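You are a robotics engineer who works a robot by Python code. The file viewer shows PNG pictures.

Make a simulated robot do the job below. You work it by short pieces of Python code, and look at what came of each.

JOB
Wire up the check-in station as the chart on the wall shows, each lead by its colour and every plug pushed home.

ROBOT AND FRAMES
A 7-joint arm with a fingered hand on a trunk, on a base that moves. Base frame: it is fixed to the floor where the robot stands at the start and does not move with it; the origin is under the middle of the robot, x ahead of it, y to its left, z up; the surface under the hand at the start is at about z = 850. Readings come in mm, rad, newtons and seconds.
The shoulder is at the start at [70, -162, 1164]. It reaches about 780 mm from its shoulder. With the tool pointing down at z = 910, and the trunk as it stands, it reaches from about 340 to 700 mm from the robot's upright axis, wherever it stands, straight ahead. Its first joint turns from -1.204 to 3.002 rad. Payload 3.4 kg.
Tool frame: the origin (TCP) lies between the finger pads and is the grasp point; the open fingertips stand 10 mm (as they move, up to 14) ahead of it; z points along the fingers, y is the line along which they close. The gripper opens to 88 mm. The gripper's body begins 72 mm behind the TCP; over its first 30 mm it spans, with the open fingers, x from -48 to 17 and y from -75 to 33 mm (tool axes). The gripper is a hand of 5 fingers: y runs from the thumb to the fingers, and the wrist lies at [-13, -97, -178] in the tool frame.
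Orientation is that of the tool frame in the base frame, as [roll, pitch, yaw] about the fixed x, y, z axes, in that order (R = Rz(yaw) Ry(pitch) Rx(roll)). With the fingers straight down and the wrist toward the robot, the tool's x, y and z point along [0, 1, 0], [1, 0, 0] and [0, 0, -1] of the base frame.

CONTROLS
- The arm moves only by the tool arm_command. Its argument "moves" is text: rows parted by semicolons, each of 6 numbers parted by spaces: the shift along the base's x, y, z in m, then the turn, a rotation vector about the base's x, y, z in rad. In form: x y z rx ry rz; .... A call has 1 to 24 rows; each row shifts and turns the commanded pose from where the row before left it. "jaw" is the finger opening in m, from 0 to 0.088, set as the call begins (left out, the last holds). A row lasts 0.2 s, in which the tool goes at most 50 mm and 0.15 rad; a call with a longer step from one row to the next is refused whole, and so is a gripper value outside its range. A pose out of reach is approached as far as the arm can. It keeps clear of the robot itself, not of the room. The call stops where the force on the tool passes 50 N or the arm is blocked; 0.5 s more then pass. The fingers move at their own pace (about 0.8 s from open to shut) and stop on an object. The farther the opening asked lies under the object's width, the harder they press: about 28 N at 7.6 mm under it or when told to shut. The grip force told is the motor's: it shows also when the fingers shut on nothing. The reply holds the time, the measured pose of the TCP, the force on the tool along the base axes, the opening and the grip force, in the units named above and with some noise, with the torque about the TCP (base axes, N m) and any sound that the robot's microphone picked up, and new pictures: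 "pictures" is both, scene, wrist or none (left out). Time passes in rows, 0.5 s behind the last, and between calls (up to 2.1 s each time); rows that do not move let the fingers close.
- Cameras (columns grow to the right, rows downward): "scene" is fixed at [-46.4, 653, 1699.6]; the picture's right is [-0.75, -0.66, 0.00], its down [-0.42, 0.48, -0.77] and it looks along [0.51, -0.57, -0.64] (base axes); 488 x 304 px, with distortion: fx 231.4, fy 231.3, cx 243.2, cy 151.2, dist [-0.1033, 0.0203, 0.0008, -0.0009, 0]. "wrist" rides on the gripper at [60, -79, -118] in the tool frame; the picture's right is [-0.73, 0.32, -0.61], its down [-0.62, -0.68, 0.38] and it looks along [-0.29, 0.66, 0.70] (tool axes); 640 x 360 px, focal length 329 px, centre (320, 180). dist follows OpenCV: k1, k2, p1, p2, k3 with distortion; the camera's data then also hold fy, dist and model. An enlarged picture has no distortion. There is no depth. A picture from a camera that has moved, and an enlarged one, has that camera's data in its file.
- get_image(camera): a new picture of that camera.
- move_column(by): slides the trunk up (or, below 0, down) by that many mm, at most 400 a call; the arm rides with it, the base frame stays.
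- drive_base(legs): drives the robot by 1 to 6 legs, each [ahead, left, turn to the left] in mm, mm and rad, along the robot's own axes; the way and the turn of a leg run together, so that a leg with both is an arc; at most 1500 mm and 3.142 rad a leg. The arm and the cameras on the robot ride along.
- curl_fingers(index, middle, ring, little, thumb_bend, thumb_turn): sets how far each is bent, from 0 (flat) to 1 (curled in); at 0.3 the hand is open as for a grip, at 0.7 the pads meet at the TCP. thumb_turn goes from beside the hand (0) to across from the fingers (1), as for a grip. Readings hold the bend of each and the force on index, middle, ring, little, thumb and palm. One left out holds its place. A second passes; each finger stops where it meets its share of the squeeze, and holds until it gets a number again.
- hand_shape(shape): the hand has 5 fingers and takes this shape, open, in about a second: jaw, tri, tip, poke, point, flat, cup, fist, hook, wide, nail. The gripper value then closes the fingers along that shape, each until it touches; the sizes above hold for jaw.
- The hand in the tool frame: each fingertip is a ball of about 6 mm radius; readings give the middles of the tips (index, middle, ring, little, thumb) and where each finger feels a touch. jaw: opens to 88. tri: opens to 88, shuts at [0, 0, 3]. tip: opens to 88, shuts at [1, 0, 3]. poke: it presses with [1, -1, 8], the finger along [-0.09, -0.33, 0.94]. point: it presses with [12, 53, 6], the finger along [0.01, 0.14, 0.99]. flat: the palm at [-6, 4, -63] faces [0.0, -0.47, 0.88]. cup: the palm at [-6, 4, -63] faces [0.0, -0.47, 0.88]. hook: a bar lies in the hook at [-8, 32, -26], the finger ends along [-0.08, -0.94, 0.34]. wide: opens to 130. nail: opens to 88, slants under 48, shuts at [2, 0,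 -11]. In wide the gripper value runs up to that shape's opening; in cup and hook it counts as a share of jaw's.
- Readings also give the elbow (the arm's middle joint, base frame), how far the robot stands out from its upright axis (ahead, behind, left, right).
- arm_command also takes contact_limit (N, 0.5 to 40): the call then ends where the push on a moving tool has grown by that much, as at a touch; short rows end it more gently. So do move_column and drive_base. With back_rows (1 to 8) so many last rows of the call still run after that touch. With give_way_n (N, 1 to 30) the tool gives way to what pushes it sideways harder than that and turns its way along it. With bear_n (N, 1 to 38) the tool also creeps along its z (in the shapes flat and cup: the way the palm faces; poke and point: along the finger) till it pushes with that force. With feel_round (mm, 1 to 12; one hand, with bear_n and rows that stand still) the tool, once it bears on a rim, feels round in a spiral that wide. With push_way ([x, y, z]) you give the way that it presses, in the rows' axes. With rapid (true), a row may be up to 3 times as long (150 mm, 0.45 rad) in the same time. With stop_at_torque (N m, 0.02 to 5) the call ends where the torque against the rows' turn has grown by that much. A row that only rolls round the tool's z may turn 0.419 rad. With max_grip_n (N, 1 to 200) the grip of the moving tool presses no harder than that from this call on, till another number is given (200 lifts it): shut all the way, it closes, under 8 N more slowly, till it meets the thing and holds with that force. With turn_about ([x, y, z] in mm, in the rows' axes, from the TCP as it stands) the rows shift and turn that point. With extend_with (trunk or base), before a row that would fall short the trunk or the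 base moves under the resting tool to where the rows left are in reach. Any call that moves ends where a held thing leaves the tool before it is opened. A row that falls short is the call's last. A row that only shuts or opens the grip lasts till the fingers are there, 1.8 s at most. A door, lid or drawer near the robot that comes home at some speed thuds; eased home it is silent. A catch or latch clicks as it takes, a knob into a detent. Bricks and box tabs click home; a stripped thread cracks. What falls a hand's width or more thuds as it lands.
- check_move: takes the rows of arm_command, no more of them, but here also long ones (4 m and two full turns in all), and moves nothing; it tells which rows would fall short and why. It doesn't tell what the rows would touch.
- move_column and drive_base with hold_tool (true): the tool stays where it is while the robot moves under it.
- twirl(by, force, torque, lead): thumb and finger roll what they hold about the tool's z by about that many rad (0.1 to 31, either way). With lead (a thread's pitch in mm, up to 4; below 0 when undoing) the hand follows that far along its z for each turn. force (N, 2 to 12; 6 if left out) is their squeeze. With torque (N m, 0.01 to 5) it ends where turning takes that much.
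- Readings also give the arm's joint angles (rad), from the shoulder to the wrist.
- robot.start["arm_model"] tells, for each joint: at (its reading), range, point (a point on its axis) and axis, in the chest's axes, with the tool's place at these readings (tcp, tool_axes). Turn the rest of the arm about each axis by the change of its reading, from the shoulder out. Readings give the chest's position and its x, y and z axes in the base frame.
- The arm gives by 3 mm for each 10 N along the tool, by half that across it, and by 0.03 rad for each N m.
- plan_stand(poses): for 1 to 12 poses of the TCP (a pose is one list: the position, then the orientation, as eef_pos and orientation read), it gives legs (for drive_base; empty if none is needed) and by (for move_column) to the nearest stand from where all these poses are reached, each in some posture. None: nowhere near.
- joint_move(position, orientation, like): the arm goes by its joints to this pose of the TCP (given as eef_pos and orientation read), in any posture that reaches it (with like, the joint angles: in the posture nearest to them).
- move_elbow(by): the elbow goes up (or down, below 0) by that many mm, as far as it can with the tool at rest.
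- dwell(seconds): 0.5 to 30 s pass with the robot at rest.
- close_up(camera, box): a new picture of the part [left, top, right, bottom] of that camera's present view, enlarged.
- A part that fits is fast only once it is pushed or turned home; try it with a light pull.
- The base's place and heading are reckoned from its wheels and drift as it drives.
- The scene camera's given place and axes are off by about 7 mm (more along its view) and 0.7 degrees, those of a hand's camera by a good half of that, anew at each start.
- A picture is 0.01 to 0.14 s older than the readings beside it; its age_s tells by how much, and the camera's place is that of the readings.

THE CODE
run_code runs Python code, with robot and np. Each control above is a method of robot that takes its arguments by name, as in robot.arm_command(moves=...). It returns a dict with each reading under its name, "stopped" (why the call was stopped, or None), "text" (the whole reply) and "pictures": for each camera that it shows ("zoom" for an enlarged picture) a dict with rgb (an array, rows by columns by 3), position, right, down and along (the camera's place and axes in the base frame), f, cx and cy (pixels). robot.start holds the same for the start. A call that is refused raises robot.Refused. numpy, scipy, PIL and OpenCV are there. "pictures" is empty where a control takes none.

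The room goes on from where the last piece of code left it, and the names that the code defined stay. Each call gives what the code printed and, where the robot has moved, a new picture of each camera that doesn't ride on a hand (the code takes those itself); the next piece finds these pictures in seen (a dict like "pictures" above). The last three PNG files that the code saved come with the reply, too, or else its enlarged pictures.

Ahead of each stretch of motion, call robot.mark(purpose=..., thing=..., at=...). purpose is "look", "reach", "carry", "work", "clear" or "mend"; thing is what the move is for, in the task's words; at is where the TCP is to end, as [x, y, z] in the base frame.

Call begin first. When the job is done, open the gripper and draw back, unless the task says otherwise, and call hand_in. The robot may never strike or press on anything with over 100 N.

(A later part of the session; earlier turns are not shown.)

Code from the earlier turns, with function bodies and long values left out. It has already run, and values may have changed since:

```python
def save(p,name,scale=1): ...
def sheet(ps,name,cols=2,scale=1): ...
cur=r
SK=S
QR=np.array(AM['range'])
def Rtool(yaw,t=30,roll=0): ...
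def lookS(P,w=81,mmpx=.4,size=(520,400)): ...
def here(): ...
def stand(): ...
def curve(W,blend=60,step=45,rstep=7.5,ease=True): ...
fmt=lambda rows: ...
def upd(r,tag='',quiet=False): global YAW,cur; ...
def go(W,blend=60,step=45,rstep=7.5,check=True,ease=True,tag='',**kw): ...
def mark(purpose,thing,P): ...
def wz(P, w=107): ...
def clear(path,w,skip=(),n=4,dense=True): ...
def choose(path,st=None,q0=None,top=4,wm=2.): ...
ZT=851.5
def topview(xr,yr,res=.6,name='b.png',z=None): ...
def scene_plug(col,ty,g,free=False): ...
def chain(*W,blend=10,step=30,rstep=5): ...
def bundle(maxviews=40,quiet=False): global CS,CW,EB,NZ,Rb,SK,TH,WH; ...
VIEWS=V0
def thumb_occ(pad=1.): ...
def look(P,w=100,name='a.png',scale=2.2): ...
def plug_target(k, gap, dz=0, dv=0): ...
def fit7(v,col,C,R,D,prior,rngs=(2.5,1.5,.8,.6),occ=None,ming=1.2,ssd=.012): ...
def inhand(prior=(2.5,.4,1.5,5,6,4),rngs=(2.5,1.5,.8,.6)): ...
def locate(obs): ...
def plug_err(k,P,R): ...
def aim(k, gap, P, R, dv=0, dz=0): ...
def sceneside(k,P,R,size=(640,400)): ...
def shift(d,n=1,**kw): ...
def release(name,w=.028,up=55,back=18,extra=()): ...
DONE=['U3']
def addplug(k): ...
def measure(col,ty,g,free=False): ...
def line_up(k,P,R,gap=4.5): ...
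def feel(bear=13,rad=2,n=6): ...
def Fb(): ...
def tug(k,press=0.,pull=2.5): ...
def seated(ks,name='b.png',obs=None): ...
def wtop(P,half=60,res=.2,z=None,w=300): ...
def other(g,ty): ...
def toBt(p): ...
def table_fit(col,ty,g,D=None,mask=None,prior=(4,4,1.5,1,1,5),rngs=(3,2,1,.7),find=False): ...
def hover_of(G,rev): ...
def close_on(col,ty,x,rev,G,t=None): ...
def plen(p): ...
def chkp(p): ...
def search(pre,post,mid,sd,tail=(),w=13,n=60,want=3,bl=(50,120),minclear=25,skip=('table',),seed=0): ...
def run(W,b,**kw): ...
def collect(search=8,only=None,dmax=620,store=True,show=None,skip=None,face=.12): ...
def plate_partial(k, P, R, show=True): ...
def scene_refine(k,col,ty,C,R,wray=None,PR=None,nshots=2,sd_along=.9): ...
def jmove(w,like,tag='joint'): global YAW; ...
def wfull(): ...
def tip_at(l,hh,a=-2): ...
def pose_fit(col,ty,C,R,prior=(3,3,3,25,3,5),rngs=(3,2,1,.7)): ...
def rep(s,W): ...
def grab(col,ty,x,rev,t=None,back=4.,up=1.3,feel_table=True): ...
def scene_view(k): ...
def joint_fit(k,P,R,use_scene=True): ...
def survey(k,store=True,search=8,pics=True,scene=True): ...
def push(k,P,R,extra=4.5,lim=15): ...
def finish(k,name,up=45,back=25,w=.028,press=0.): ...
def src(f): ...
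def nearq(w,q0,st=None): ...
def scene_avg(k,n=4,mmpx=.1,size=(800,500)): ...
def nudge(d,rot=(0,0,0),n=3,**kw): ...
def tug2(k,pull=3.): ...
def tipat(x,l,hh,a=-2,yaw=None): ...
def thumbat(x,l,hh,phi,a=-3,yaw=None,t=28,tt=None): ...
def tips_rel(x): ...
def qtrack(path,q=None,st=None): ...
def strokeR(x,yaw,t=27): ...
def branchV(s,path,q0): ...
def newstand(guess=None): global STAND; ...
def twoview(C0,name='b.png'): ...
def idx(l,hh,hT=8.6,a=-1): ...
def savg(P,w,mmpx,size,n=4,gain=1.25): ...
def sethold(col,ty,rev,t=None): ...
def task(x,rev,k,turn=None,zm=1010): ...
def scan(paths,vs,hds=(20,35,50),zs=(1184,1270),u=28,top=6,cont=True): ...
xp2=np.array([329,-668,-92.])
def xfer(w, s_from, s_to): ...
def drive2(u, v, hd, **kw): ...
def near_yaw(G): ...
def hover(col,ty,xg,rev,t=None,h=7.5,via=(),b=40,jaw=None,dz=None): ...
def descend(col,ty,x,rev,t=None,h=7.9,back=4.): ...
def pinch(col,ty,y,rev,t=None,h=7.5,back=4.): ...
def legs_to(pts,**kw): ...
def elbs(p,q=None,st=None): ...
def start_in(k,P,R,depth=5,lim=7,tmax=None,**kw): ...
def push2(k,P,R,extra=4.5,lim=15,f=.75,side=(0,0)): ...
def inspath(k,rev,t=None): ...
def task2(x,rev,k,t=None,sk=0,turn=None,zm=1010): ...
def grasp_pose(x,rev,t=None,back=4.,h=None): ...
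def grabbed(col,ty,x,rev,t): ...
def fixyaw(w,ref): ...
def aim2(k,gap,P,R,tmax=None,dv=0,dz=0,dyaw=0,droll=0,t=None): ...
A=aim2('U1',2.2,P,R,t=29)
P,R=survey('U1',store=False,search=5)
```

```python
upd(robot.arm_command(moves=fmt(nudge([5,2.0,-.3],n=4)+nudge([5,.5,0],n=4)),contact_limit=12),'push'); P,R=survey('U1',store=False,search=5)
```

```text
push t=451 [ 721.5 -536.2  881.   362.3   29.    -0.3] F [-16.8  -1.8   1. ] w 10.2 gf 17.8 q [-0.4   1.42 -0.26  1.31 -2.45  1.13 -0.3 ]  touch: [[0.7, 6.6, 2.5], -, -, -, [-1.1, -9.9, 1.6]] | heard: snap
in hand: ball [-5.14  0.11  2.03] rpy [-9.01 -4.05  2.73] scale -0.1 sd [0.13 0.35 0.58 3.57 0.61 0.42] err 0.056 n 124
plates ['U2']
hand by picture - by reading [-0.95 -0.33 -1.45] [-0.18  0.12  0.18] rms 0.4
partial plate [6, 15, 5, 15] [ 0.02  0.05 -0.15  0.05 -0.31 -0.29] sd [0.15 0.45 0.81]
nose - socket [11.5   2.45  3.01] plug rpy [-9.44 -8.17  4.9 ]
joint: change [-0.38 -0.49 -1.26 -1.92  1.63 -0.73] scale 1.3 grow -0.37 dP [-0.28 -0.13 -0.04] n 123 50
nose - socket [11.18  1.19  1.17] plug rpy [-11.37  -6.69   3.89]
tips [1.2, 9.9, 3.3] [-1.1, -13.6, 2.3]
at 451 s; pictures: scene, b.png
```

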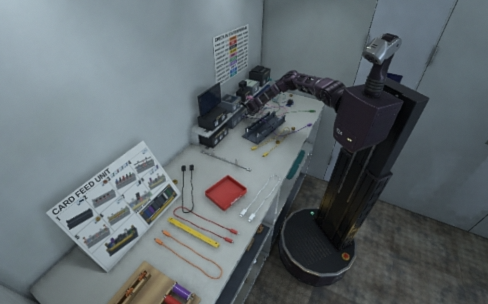

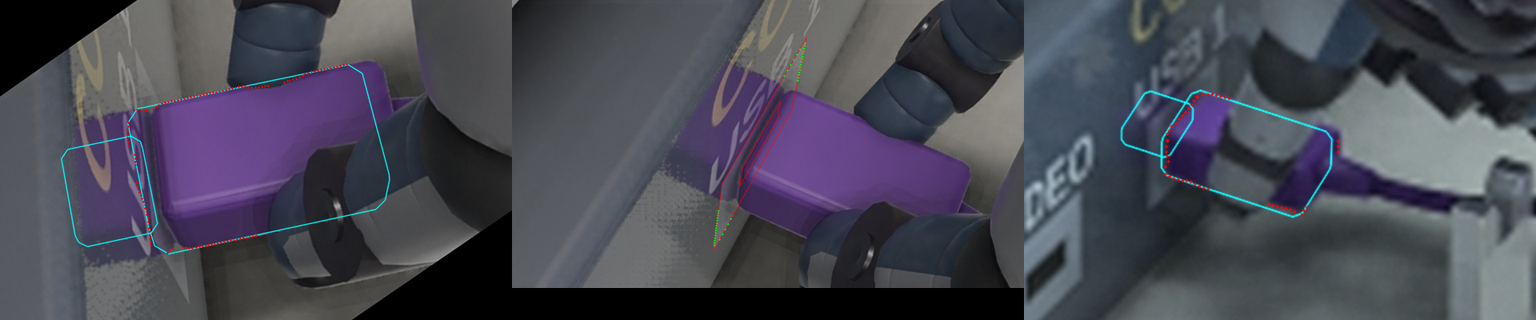

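```python
def tug3(k,pull=3.,kk=1.55):
    a=wz(SK[k]-[10,0,0],107); F=Fb(); d=(-F[0]+pull)/kk; lat=np.clip(F[1:]/2.,-1.2,1.2)*(np.abs(F[1:])>1.2)
    upd(robot.arm_command(moves=fmt(nudge([-d,*lat],n=3))),'pull'); F=Fb()
    if F[0]<1.2: upd(robot.arm_command(moves=fmt(nudge([-(pull-F[0])/2.2,0,0],n=1))),'pull'); F=Fb()
    b=wz(SK[k]-[10,0,0],107); print('pull %.1f N'%F[0]); sheet([a,b,savg(SK[k]-[18,0,0],25,.1,(640,360),3)],'a.png',3,.8); return F
tug3('U1')
```

```text
pull t=452 [ 715.5 -536.1  879.6  362.4   29.2   -0.7] F [ 1.6 -2.1  0.5] w 10.2 gf 17.5 q [-0.49  1.48 -0.26  1.36 -2.43  1.11 -0.21]  touch: [[0.3, 7.1, 2.9], -, -, -, [2.0, -9.5, 1.9]]
pull 1.6 N
at 452 s; pictures: scene, a.png
```

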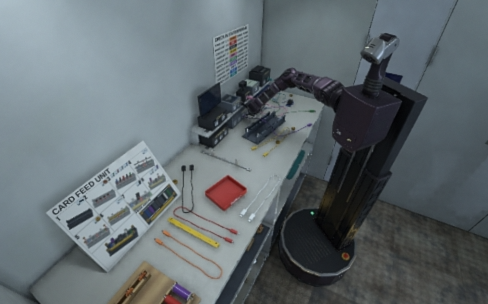

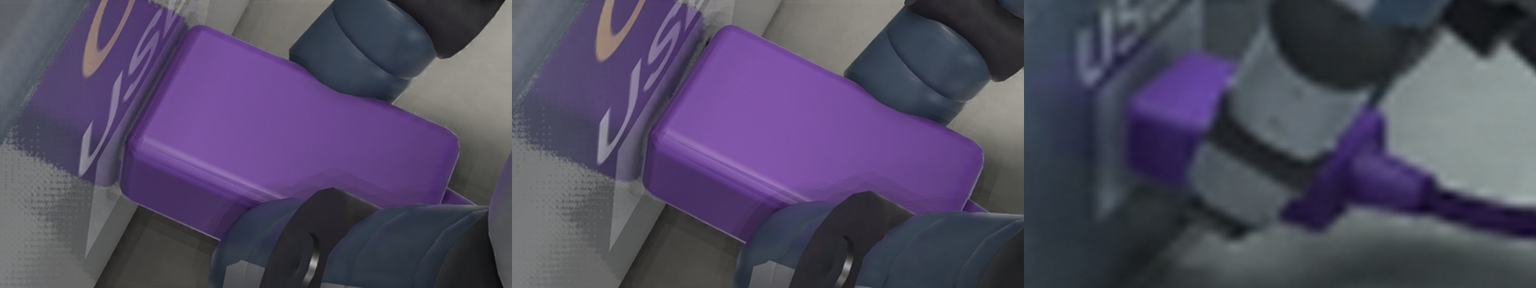

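```python
def done(k,name,up=50,back=25,w=.028,extra=()):
    release(name,w,up,back,extra); DONE.append(k); addplug(k); ims=seated([k]); sheet(ims+[lookS(SK[k]-[18,0,0],40,.16,(520,380))],'b.png',2,.8)
done('U1','purple plug',up=55,back=25); SKEW=0.
x,ims,e,n=scene_plug('purple','U',xp2); print(x,e,n); xp2=np.array(x[:3]); save(savg([480,-520,880],200,.42,(1200,800),2),'a.png')
```

```text
release t=454 [ 687.3 -534.8  935.3  362.7   29.5   -0.3] F [-0.5  0.5 -0.2] w 29.1 gf 0.1 q [-0.53  1.94 -0.67  1.65 -2.2   0.84  0.19]  
plates ['nL']
hand by picture - by reading [ 1.21 -0.04 -0.67] [0.03 0.03 0.26] rms 0.3
U1 body front - plate [-0.68  0.32 -0.15] rpy [ 2.23  0.37 -1.57] err 0.018 n 190
[ 319.41 -678.41 -116.24] 0.07489517174363752 52
at 454 s; pictures: scene, b.png, a.png
```

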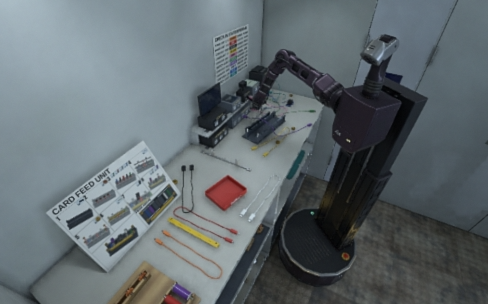

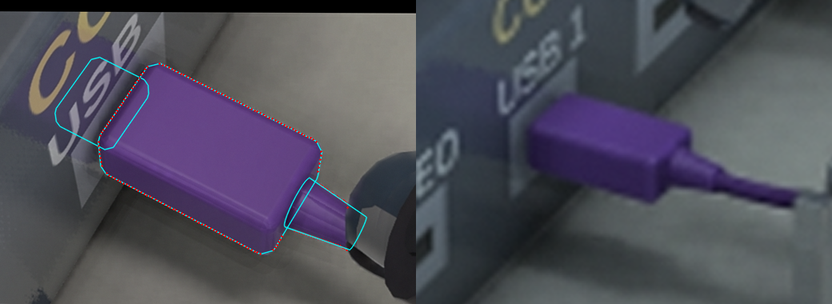

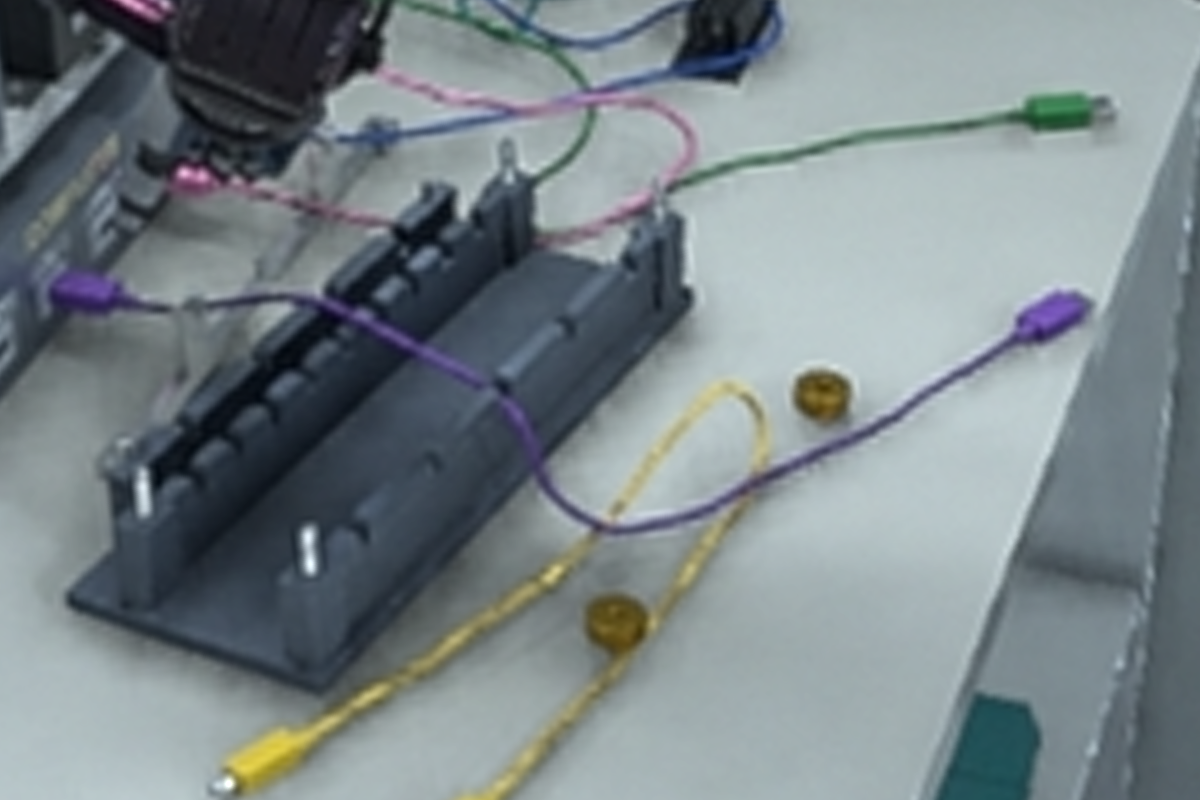

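```python
h=here(); G=near_yaw(grasp_pose(xp2,False,30,h=7.5)); Hv=hover_of(G,False); I2=inspath('pad',False); I2[:,3]+=360; print(G)
via=[h+[-60,-5,55,-12,0,0],Hv+[45,15,75,18,0,0]]; p=curve([h]+via+[Hv],60,45,7.8); full=np.vstack([p,chain(G,G+[5,5,130,5,0,0],np.r_[520,-720,1060,310,30,0],I2[0]+[-35,0,30,0,0,0],*I2)]); Q,E=elbs(full)
print(chkp(np.vstack([p,G]))[:200],clear(p[1:],30,n=1),Q[[len(p),-1]].round(2),np.min(np.minimum(Q-QR[:,0],QR[:,1]-Q),0).round(2))
x=hover('purple','U',xp2,False,via=via,b=60)
```

```text
[ 321.76 -673.66  861.25  243.76   30.      0.  ]
every row is in reach [(44.8, 'ttip', 'fork1')] [[-0.04  1.7  -1.74  1.56 -0.55  0.78  0.41]
 [-1.15  1.81 -0.92  0.8  -2.86 -0.2   1.18]] [0.   0.3  0.82 0.53 0.   0.41 1.82]
every row is in reach [(44.8, 'ttip', 'fork1'), (48.8, 'thumb', 'fork1')] [(15.7, 'curl', 'table'), (44.1, 'palm', 'table')]
hover t=458 [ 334.4 -650.7  896.7  243.6   29.7   -0.3] F [-0.5  0.6  0.9] w 31.3 gf 0.0 q [-0.06  1.83 -1.64  1.71 -0.62  0.82  0.51]  
plug [ 318.91 -680.54 -118.54] z -0.3 tilt [0.37 0.23] err 0.022 n 204
moved by [-0.5  -2.13 -2.3 ]
at 458 s; pictures: scene, b.png
```

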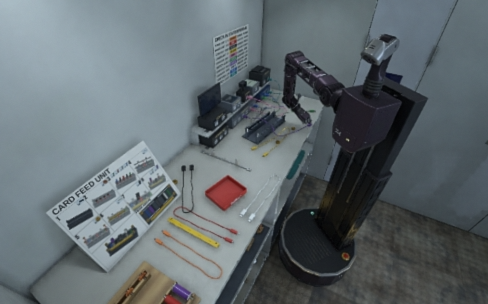

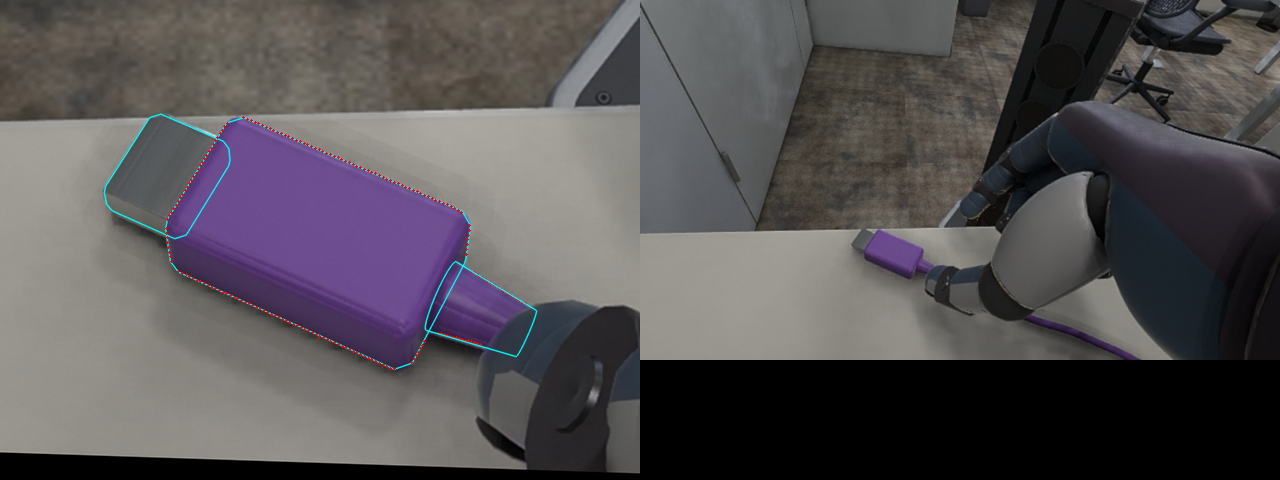

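```python
y,G=descend('purple','U',x,False)
if abs(y[0]-x[0])<2.5 and abs(y[1]-x[1])<2.5: pinch('purple','U',y,False,h=7.2)
```

```text
down t=460 [ 322.2 -676.2  861.6  241.4   30.     0. ] F [ 0.1 -0.1 -0.3] w 31.3 gf 0.0 q [-0.06  1.7  -1.74  1.56 -0.49  0.79  0.39]  
plug [ 319.9  -680.73 -118.74] z -0.5 tilt [0.05 0.22] err 0.016 n 136
index [ -3.9 -21.2   7.9] thumb [-4.7 22.1  8.4]
grip t=461 [ 320.8 -677.   859.9  241.4   30.     0. ] F [ 0.1 -0.1  0.3] w 12.8 gf 18.0 q [-0.06  1.7  -1.74  1.56 -0.49  0.79  0.39]  mean force: [0.0, 0.09, 0.17] | touch: [[1.6, 6.2, 2.6], -, -, -, [0.1, -10.2, 2.4]]
in hand: ball [-3.47 -0.22  2.39] rpy [0.46 0.3  0.85] scale -0.2 sd [0.06 0.34 0.59 2.12 0.62 0.38] err 0.015 n 127
in hand: ball [-3.49 -0.04  2.72] rpy [0.07 0.34 0.86] scale 0.0 sd [0.05 0.34 0.58 2.12 0.63 0.39] err 0.015 n 125
[0.9, 9.5, 2.9] [0.0, -14.6, 1.8]
at 461 s; pictures: scene, b.png
```

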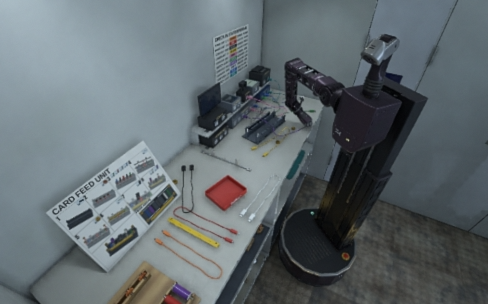

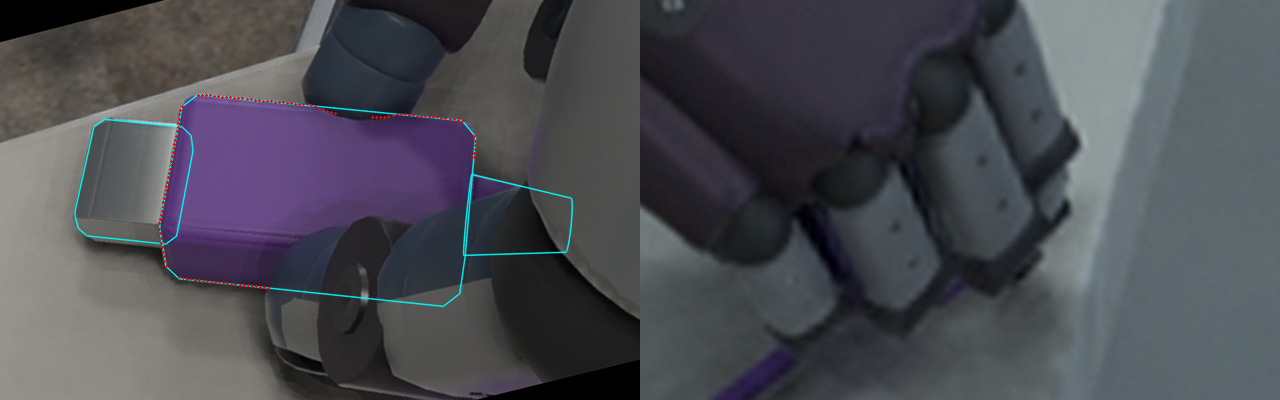

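```python
h=here(); Hv=fixyaw(plug_target('pad',24,30),360); tail=[fixyaw(plug_target('pad',4),360),fixyaw(plug_target('pad',-13),360)]; print(Hv)
for Wp in ([h+[5,5,90,5,0,0],np.r_[355,-670,1135,270,30,0],np.r_[510,-745,1140,320,30,0],Hv+[-35,0,45,-5,0,0],Hv],
           [h+[5,5,90,5,0,0],np.r_[365,-690,1120,280,30,0],np.r_[510,-770,1110,325,30,0],Hv+[-35,0,40,-5,0,0],Hv]):
    p=curve([h]+Wp,70,45,7.8); pp=np.vstack([p]+tail); Q,E=elbs(pp)
    print(len(p),chkp(pp)[:300],clear(p[2:],16,n=2),Q[-1].round(2),np.min(np.minimum(Q-QR[:,0],QR[:,1]-Q),0).round(2),rep(stand(),pp[::2]))
```

```text
[ 702.45 -759.53 1006.47  359.14   30.34   -0.07]
21 every row is in reach [(43.6, 'ttip', 'upper'), (43.9, 'itip', 'upper')] [ 0.03  1.65 -1.42  0.68 -1.19  0.4  -1.1 ] [0.84 0.   0.82 0.46 1.48 0.51 1.91] (0.41, [2.3, 1.4, 2.0, 1.5, -0.3, 0.8, 0.2])
20 every row is in reach [(43.6, 'ttip', 'upper'), (43.9, 'itip', 'upper')] [ 0.14  1.65 -1.51  0.68 -1.23  0.41 -1.09] [1.   0.05 0.82 0.44 1.26 0.61 1.92] (0.39, [2.3, 1.4, 2.0, 1.5, -0.3, 0.8, 0.2])
at 461 s; pictures: scene
```

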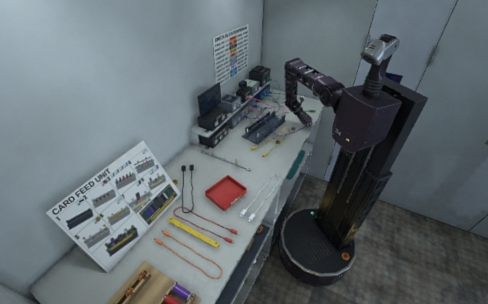

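```python
mark('carry','purple plug',tail[0]); run(Wp,70,tag='carry'); inhand(); P,R=survey('pad',search=10)
save(savg([540,-620,900],220,.45,(1200,800),2),'a.png')
```

```text
carry t=466 [ 703.4 -757.9 1006.1  359.3   30.5    0.3] F [1.1 0.7 0.7] w 10.6 gf 18.1 q [-0.1   1.9  -1.5   1.1  -1.48  0.23 -0.61]  touch: [[0.5, 7.3, 3.0], -, -, -, [0.1, -9.5, 2.2]]
in hand: ball [-3.72  0.01  2.97] rpy [ 0.48 -0.86  0.56] scale 0.3 sd [0.06 0.34 0.58 2.69 0.73 0.46] err 0.024 n 120
in hand: ball [-3.38  0.07  2.98] rpy [ 1.33 -0.8   2.07] scale 0.3 sd [0.05 0.34 0.58 3.04 0.71 0.45] err 0.023 n 117
plates ['pad']
hand by picture - by reading [ 0.9   0.25 -0.8 ] [0.06 0.08 0.08] rms 0.4
nose - socket [-22.15   1.97  28.85] plug rpy [ 1.64 -1.27  1.41]
tips [0.9, 9.5, 2.9] [-0.3, -13.4, 2.4]
at 466 s; pictures: scene, b.png, a.png
```

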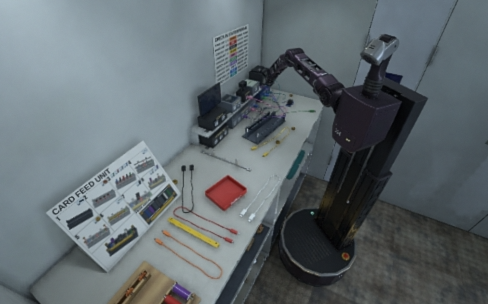

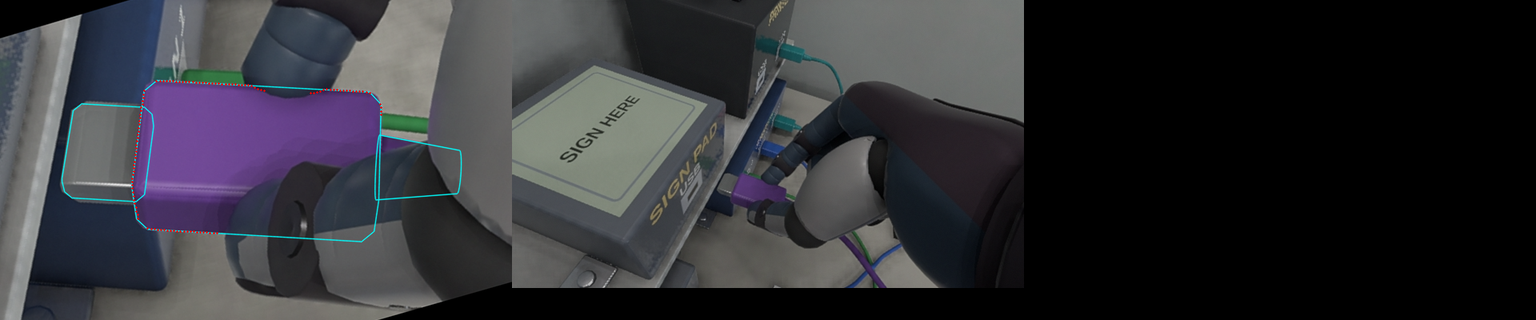

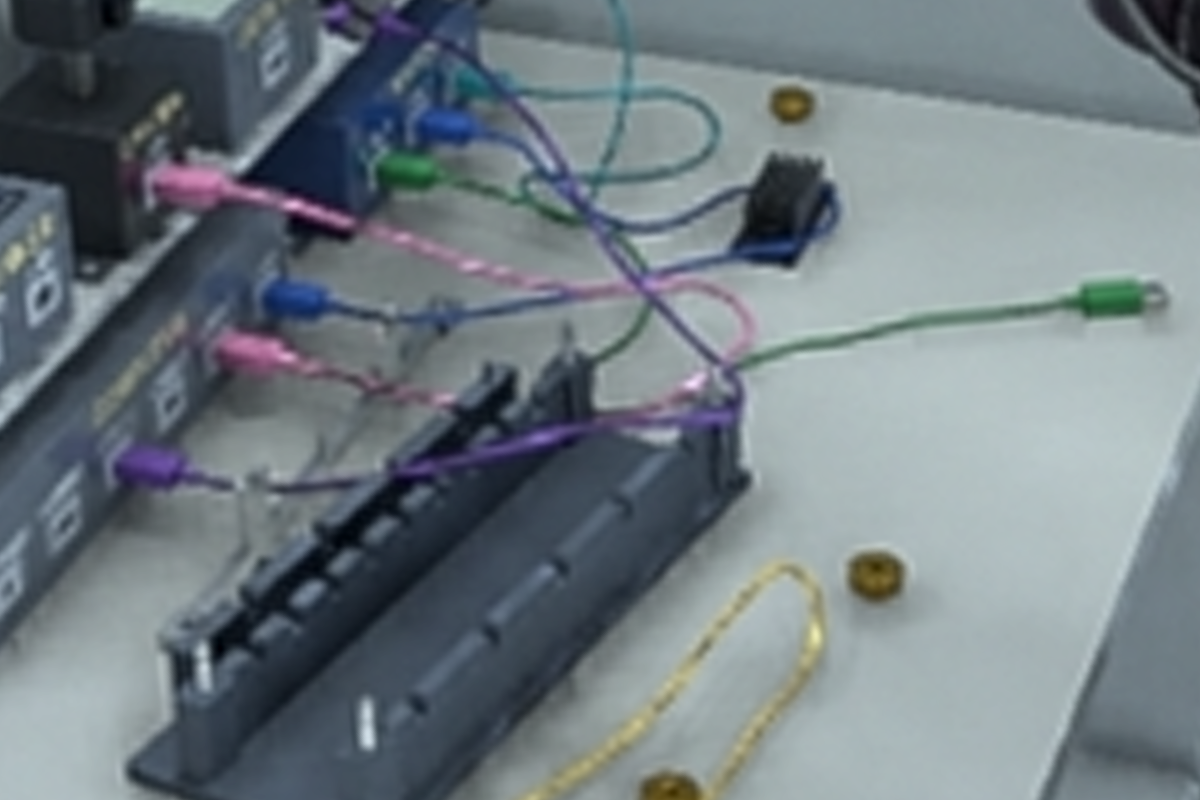

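```python
bundle(quiet=True); P,R=locate(VIEWS[-1]['obs']); P,R=line_up('pad',P,R,gap=4.)
save(savg([560,-660,920],120,.3,(1200,800),3),'a.png')
```

```text
CW [-2.13  1.49 -2.02  0.93 -2.6   6.03] sd [0.42 0.23 0.47 0.55 0.32 0.39] WH [27.12 19.16] EB [-0.02 -0.13] stand [-4.49  3.1   3.91] rms [0.5, 0.3, 0.4, 0.2, 0.3, 0.3, 0.5, 0.4, 0.3, 0.3, 0.4, 0.5, 0.4, 0.4, 0.4, 0.3, 0.6, 0.3, 0.4, 0.3, 0.3, 0.8, 0.3, 0.5, 0.5, 0.3, 0.4, 0.6, 0.5]
hand by picture - by reading [ 0.76  0.75 -1.02] [0.07 0.09 0.08] rms 0.3
line up t=467 [ 721.4 -760.5  979.   358.2   29.3   -1.6] F [-0.2  0.6  0.1] w 10.5 gf 17.5 q [-0.07  1.76 -1.41  0.91 -1.45  0.37 -0.75]  touch: [[1.5, 6.8, 3.0], -, -, -, [-1.0, -9.7, 2.1]]
in hand: ball [-3.64 -0.06  2.07] rpy [-1.6  -0.07  2.36] scale -0.6 sd [0.04 0.35 0.56 2.47 0.68 0.39] err 0.028 n 119
plates ['pad']
hand by picture - by reading [0.18 1.27 0.11] [-0.03 -0.03  0.06] rms 0.5
nose - socket [-4.76 -0.5   2.34] plug rpy [-3.23  0.7   0.59]
joint: change [ 0.03 -0.46 -0.86 -0.69 -0.07  0.  ] scale 0.1 grow -0.02 dP [ 0.    0.05 -0.08] n 119 50
nose - socket [-4.74 -0.96  1.45] plug rpy [-3.92  0.62  0.6 ]
tips [0.9, 9.5, 2.9] [-1.2, -14.3, 2.3]
at 467 s; pictures: scene, b.png, a.png
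```

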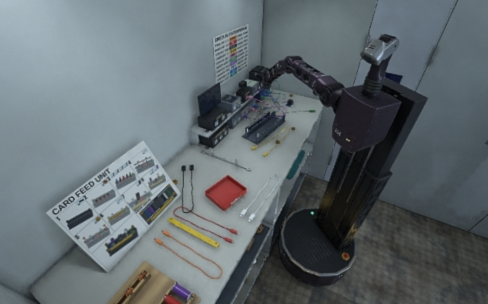

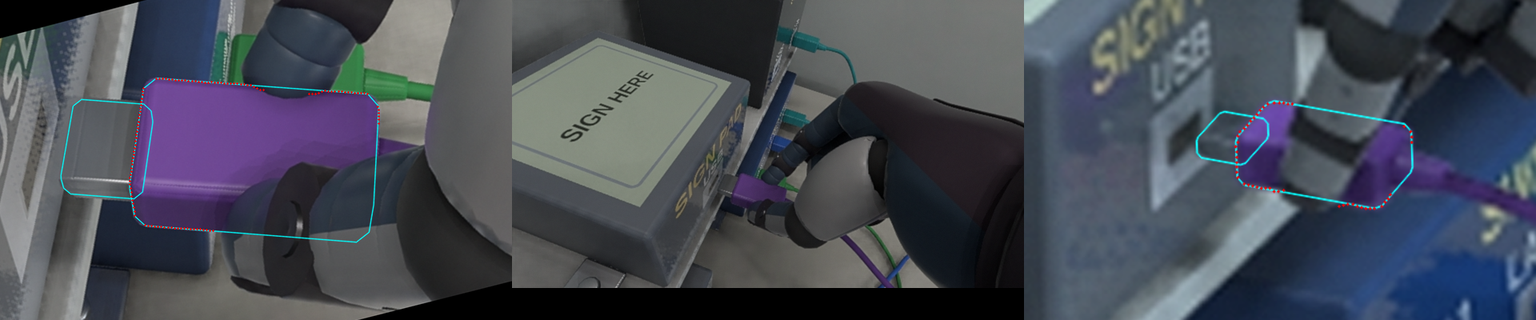

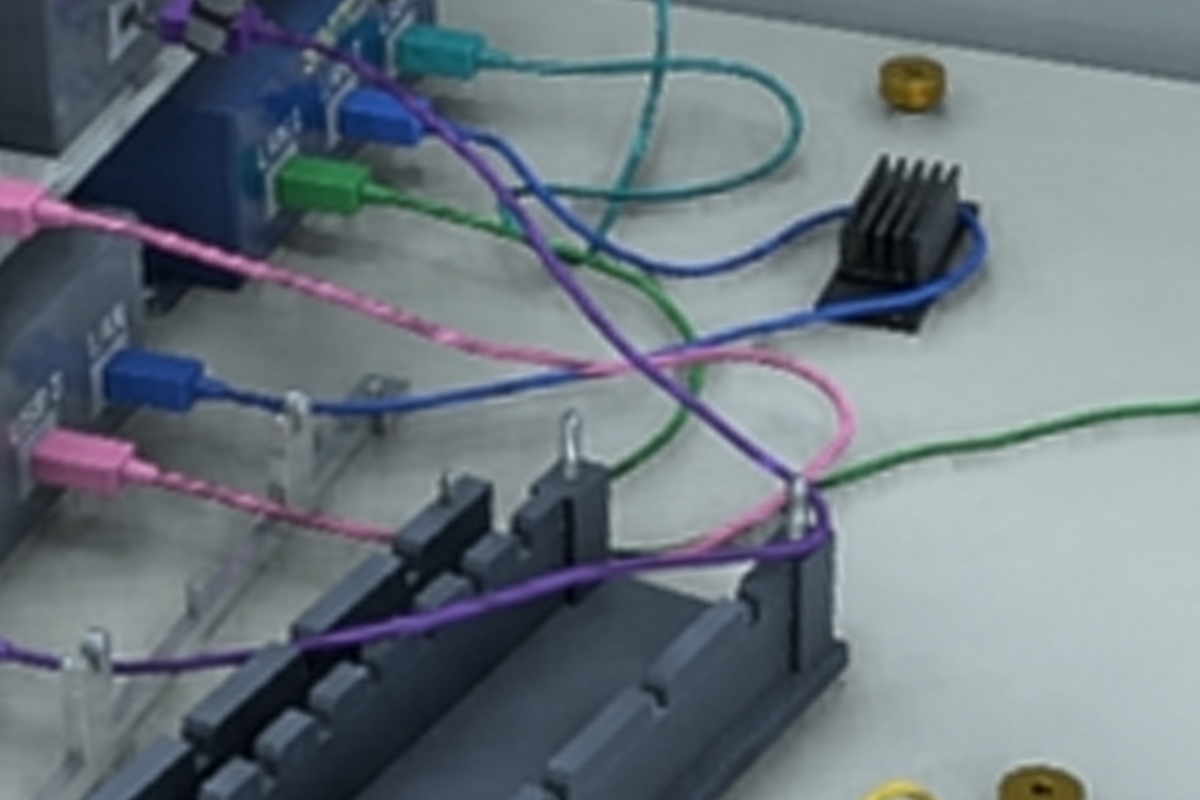

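```python
P,R=start_in('pad',P,R,depth=4.5,lim=6)
```

```text
nose - socket [-4.74 -0.96  1.45] plug rpy [-3.92  0.62  0.6 ]
start t=469 [ 729.2 -760.5  976.5  357.3   29.5    2.2] F [-5.2 -0.9  0.6] w 10.4 gf 18.2 q [ 0.06  1.71 -1.47  0.78 -1.19  0.4  -1.04]  touch: [[-0.5, 7.7, 2.8], -, -, -, [-2.6, -9.6, 1.7]]
in hand: ball [-2.48  0.1   2.77] rpy [-3.34 -1.01  6.22] scale 0.0 sd [0.04 0.33 0.63 2.42 0.61 0.31] err 0.017 n 116
plates []
hand by picture - by reading [-0.07  0.18  0.14] [-0.05 -0.02  0.06] rms 0.0
partial plate [9, 22, 8, 24] [ 0.58  0.74 -0.53  0.01  0.12  0.31] sd [0.13 0.34 0.72]
nose - socket [ 2.17  0.36 -0.58] plug rpy [-1.16 -0.65  3.6 ]
joint: change [ 0.02  0.07  0.11  0.03 -0.37  0.18] scale -0.0 grow -0.04 dP [-0.04 -0.02  0.  ] n 117 49
nose - socket [ 2.14  0.49 -0.31] plug rpy [-1.13 -1.01  3.79]
tips [0.9, 9.5, 2.9] [-1.3, -13.8, 2.2]
at 469 s; pictures: scene, b.png
```

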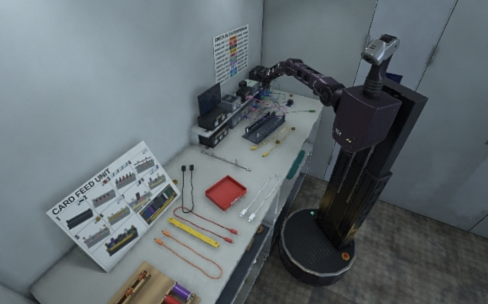

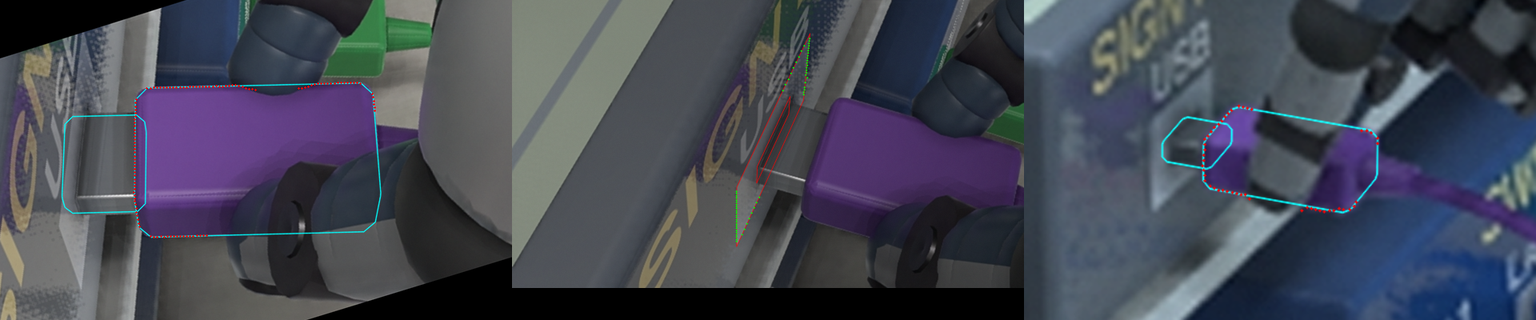

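```python
upd(robot.arm_command(moves=fmt(nudge([2,2.2,.3],n=2)+nudge([5,1.8,0],n=4)+nudge([5,.3,0],n=4)),contact_limit=12),'push')
sheet([wz(SK['pad']-[10,0,0],107),savg(SK['pad']-[18,0,0],25,.1,(640,360),3)],'a.png',2)
```

```text
push t=471 [ 736.4 -756.7  977.9  357.1   29.2    2. ] F [-13.2  -3.3   0.6] w 10.4 gf 18.2 q [ 0.08  1.67 -1.42  0.7  -1.2   0.47 -1.09]  touch: [[0.3, 7.9, 2.6], -, -, -, [-0.5, -8.6, 2.0]] | heard: snap
at 471 s; pictures: scene, a.png
```

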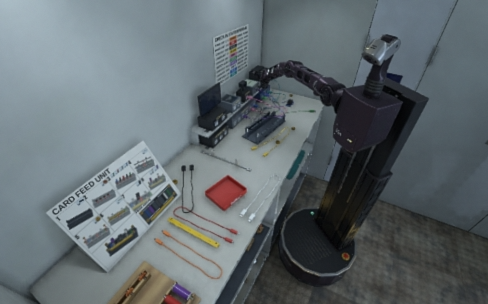

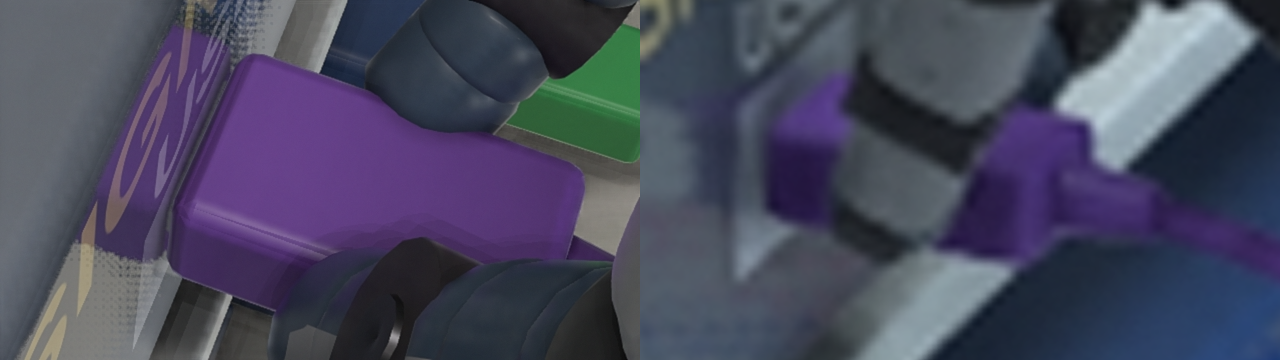

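```python
F=tug3('pad',pull=3.5)
```

```text
pull t=472 [ 733.9 -756.7  976.   357.4   29.7    2.1] F [ 2.  -1.4  1.5] w 10.5 gf 17.9 q [ 0.05  1.71 -1.45  0.79 -1.22  0.41 -1.01]  touch: [[-0.2, 8.2, 2.9], -, -, -, [2.4, -9.1, 2.0]]
pull 2.0 N
at 472 s; pictures: scene, a.png
```

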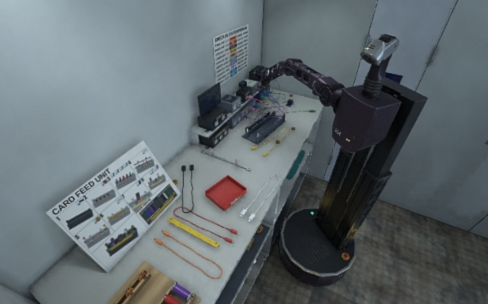

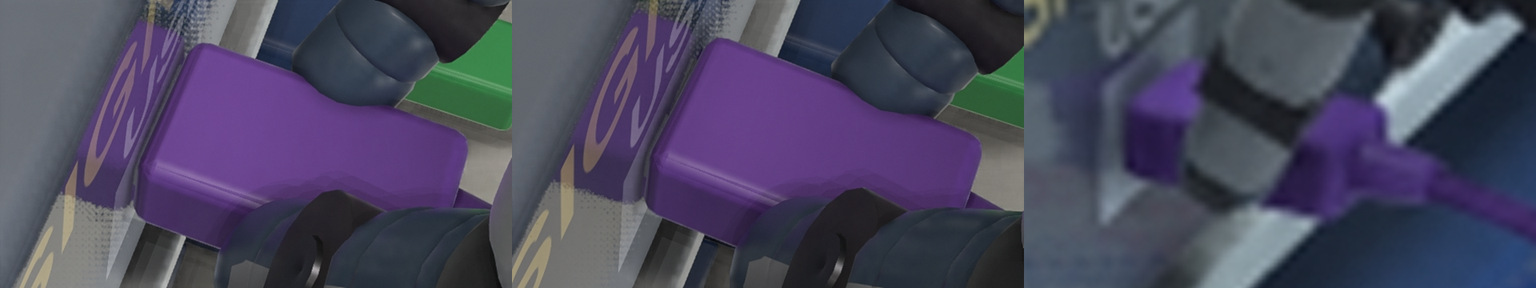

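```python
done('pad','purple plug',up=50,back=28)
topview((330,760),(-800,-130),.55,'a.png');
```

```text
release t=474 [ 703.7 -753.2 1028.7  357.3   29.7    2.3] F [-0.5 -0.6 -0.2] w 30.5 gf 0.2 q [-0.03  1.96 -1.51  1.11 -1.25  0.3  -0.86]  
plates []
hand by picture - by reading [ 0.33 -0.84 -0.99] [-0.07  0.07 -0.04] rms 0.0
pad body front - plate [-0.6  -0.19 -0.19] rpy [ 1.89 -0.59 -2.91] err 0.018 n 184
at 474 s; pictures: scene, b.png, a.png
```

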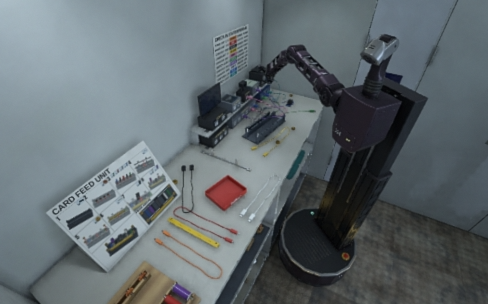

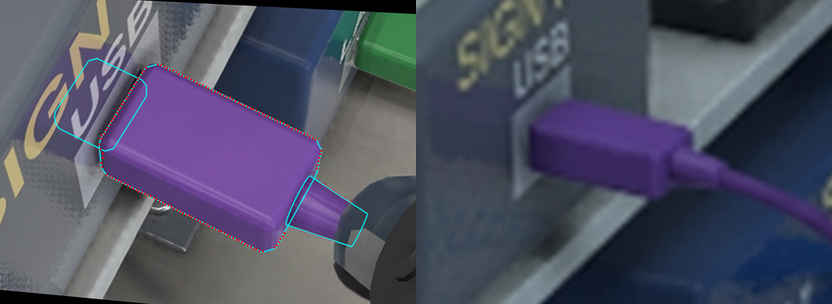

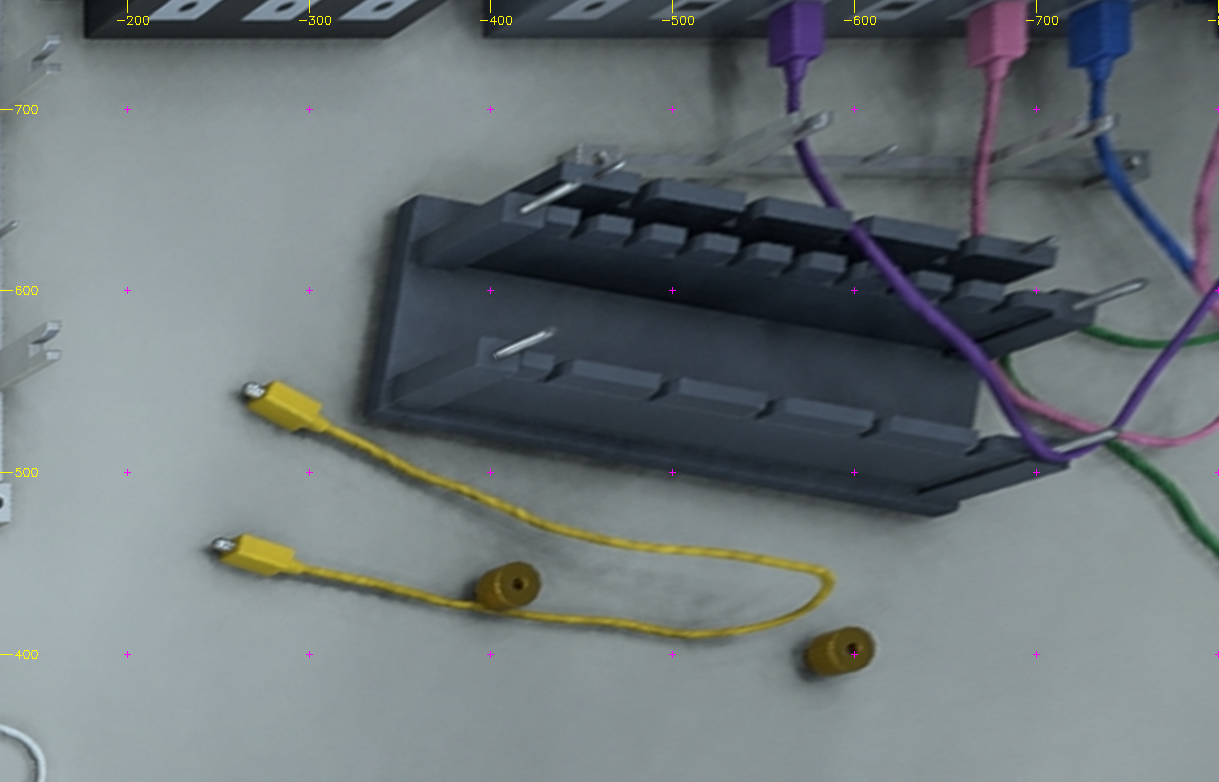

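```python
st=stand(); print(st,cur['joint angles'])
for c,g in [('y1',xy1),('y2',xy2)]:
    x,ims,e,n=scene_plug('yellow','P',g); globals()['x'+c]=np.array(x[:3]); print(c,x)
for yaw,t in ((0,30),(0,20),(-20,25),(180,-30),(200,-25),(-90,25)):
    W_=np.array([[434,-402,905,yaw,t,0],[434,-402,861,yaw,t,0],[393,-352,890,yaw,t,0],[393,-352,861,yaw,t,0]],float); print(yaw,t,rep(st,W_))
for rev in (True,False):
    Ty=task2(xy2,rev,'5V',zm=960); print(rev,rep(st,Ty),clear(Ty[:2],25,n=2)); scan([Ty],(-330,-250,-170,-90,0),(30,45,60),(1249,),u=26,top=4)
```

```text
(np.float64(25.082519525382853), np.float64(-309.6829923701336), np.float64(52.195713886056154), 1246.6) [-0.03, 1.955, -1.51, 1.114, -1.248, 0.297, -0.86]
y1 [ 452.96 -266.69   72.74]
y2 [ 534.93 -282.04   62.76]
0 30 (-0.14, [1.2, -0.5, 2.2, 2.5, -0.3, -0.6, 0.3])
0 20 (-0.08, [1.2, -0.5, 2.2, 2.5, -0.7, -0.7, 0.4])
-20 25 (-0.05, [1.3, -0.4, 2.2, 2.3, -1.2, -0.5, 1.1])
180 -30 (0.08, [0.2, 1.9, -1.8, 2.3, -1.3, -0.8, 1.8])
200 -25 (0.2, [-0.0, 1.9, -1.6, 2.2, -1.8, -0.7, 2.2])
-90 25 (0.25, [1.5, 0.0, 2.2, 1.9, -2.1, -1.1, 2.6])
True (0.22, [-0.9, 1.3, 0.4, 1.6, 2.3, -1.0, -2.6]) [(-11.7, 'thumb', 'pinC'), (-6.6, 'thumb', 'frame')]
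(-330, 60, 1249) [(0.56, [-0.5, 1.9, -0.7, 1.7, 0.5, 0.8, -0.5])]
(-330, 30, 1249) [(0.55, [1.3, 1.1, -1.9, 1.5, -0.6, 0.8, 0.5])]
(-330, 45, 1249) [(0.53, [0.9, 1.5, -1.5, 1.6, -0.6, 0.8, 0.5])]
(-250, 45, 1249) [(0.51, [0.2, 1.6, -1.0, 1.6, -0.4, 0.9, 0.2])]
False (0.02, [0.9, -0.4, 1.9, 2.3, 0.1, -1.4, -0.5]) [(-16.7, 'curl', 'frame'), (-3.3, 'palm', 'frame')]
(0, 45, 1249) [(0.23, [2.3, 1.3, 2.0, 1.8, -1.0, -1.2, -2.0])]
(-90, 45, 1249) [(0.11, [2.0, 1.1, 2.3, 2.0, -0.7, -1.3, -2.1])]
(-170, 60, 1249) [(0.09, [2.3, 1.3, 2.0, 2.1, -0.6, -1.3, -2.3])]
(-90, 60, 1249) [(0.07, [2.4, 1.4, 1.8, 1.9, -0.8, -1.3, -2.0])]
at 474 s; pictures: 2244_zoom.png, 2245_zoom.png
```

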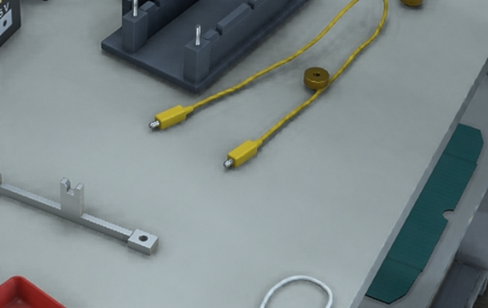

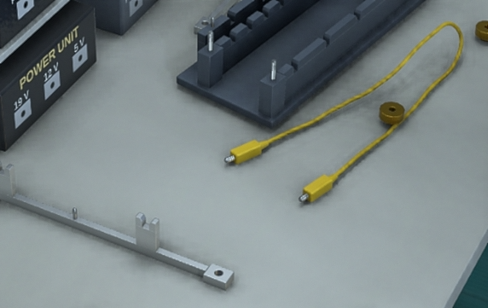

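```python
for t in (35,30,25,20,15):
    o=[]
    for sk in (0,-8,-15):
        SKEW=sk; G=grasp_pose(xy2,True,t,back=2,h=7.4); c=clear([G+[0,12,40,0,0,0],G],22,n=1); o.append((sk,c[0]))
    print(t,o)
SKEW=0.
Ty=task2(xy1,True,'5V',zm=980); print('y1',rep(st,Ty),clear(Ty[:2],25,n=2))
for yaw in (170,190,210,230,250,270):
    o=[]
    for t in (-30,-15,0,15):
        W_=np.array([[434,-402,905,yaw,t,0],[434,-402,861,yaw,t,0],[393,-352,890,yaw,t,0],[393,-352,861,yaw,t,0]],float); r_=rep(st,W_); o.append((t,r_ and r_[0]))
    print(yaw,o,r_)
```

```text
35 [(0, (-11.7, 'thumb', 'pinC')), (-8, (-8.2, 'thumb', 'pinC')), (-15, (-7.5, 'thumb', 'frame'))]
30 [(0, (-6.1, 'thumb', 'pinC')), (-8, (-6.1, 'thumb', 'pinC')), (-15, (-3.2, 'thumb', 'frame'))]
25 [(0, (0.4, 'thumb', 'pinC')), (-8, (-0.6, 'thumb', 'pinC')), (-15, (-0.6, 'thumb', 'pinC'))]
20 [(0, (7.2, 'thumb', 'pinC')), (-8, (4.9, 'thumb', 'pinC')), (-15, (4.0, 'thumb', 'pinC'))]
15 [(0, (13.7, 'thumb', 'frame')), (-8, (10.6, 'thumb', 'pinC')), (-15, (8.9, 'thumb', 'pinC'))]
y1 (0.18, [-0.9, 1.2, 0.5, 1.9, 2.1, -1.0, -2.5]) [(12.4, 'cam', 'frame'), (26.9, 'curl', 'table')]
170 [(-30, 0.03), (-15, 0.08), (0, 0.2), (15, 0.37)] (0.37, [-0.4, 2.0, -1.2, 2.0, 0.9, 0.7, 0.4])
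190 [(-30, 0.13), (-15, 0.18), (0, 0.3), (15, 0.46)] (0.46, [-0.6, 2.0, -1.0, 1.9, 0.6, 0.7, 0.5])
210 [(-30, 0.25), (-15, 0.28), (0, 0.38), (15, 0.52)] (0.52, [-0.6, 2.0, -0.8, 1.8, 0.2, 0.8, 0.6])
230 [(-30, 0.37), (-15, 0.37), (0, 0.44), (15, 0.55)] (0.55, [-0.5, 1.9, -0.7, 1.8, -0.3, 0.8, 0.9])
250 [(-30, 0.47), (-15, 0.44), (0, 0.47), (15, 0.24)] (0.24, [-0.7, 2.0, -0.5, 1.8, 2.6, -0.9, -2.3])
270 [(-30, 0.5), (-15, 0.49), (0, 0.34), (15, 0.25)] (0.25, [1.6, 0.1, 2.2, 1.9, -2.1, -1.1, 2.4])
at 474 s; pictures: none, as the robot has not moved
```

```python
print(list(robot.start['pictures'].keys()) if 'pictures' in robot.start else robot.start.keys())
N0=np.array([434,-402.]); 
def npose(c,yaw,t,h): R=Rtool(yaw,t); return np.r_[np.r_[c,ZT+h]-R@[0,0,2.6],yaw,t,0]
for t in (0,8,15):
    Gn=npose(N0,175,t,8.5); Hn=Gn+[0,0,55,0,0,0]; print(t,clear([Hn,Gn],38,skip=('nut1',),n=3))
Gn=npose(N0,175,8,8.5); Hn=Gn+[0,0,60,0,0,0]; Pn=npose([393,-352],175,8,8.8)
path=chain(Hn,Gn,Gn+[0,0,25,0,0,0],Pn+[0,0,25,0,0,0],Pn,Pn+[0,0,80,0,0,0],near_yaw(grasp_pose(xy2,True,20,h=50))-[0,0,0,0,0,0]); qs=choose(path)
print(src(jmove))
w0=robot.start['pictures'].get('wrist'); 
if w0 is not None: save(w0,'a.png',2)
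```

```text
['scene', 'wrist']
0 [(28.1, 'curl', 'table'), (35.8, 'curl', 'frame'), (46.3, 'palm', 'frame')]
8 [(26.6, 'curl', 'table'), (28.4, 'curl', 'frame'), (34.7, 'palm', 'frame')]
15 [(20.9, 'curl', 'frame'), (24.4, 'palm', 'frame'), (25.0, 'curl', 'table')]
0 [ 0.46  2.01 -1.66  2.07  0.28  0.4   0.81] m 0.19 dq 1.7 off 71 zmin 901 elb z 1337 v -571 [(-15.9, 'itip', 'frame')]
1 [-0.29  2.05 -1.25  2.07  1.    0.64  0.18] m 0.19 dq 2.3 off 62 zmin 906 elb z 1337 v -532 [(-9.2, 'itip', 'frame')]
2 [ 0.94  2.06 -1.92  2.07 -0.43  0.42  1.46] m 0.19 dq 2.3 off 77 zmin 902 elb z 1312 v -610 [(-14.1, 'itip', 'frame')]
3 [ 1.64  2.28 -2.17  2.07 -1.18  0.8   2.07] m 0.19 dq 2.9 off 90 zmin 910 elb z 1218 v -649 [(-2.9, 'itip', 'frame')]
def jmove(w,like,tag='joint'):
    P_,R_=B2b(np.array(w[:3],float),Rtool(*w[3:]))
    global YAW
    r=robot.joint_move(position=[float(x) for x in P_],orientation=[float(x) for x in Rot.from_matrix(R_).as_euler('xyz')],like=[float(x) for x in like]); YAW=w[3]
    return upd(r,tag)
at 474 s; pictures: a.png
```

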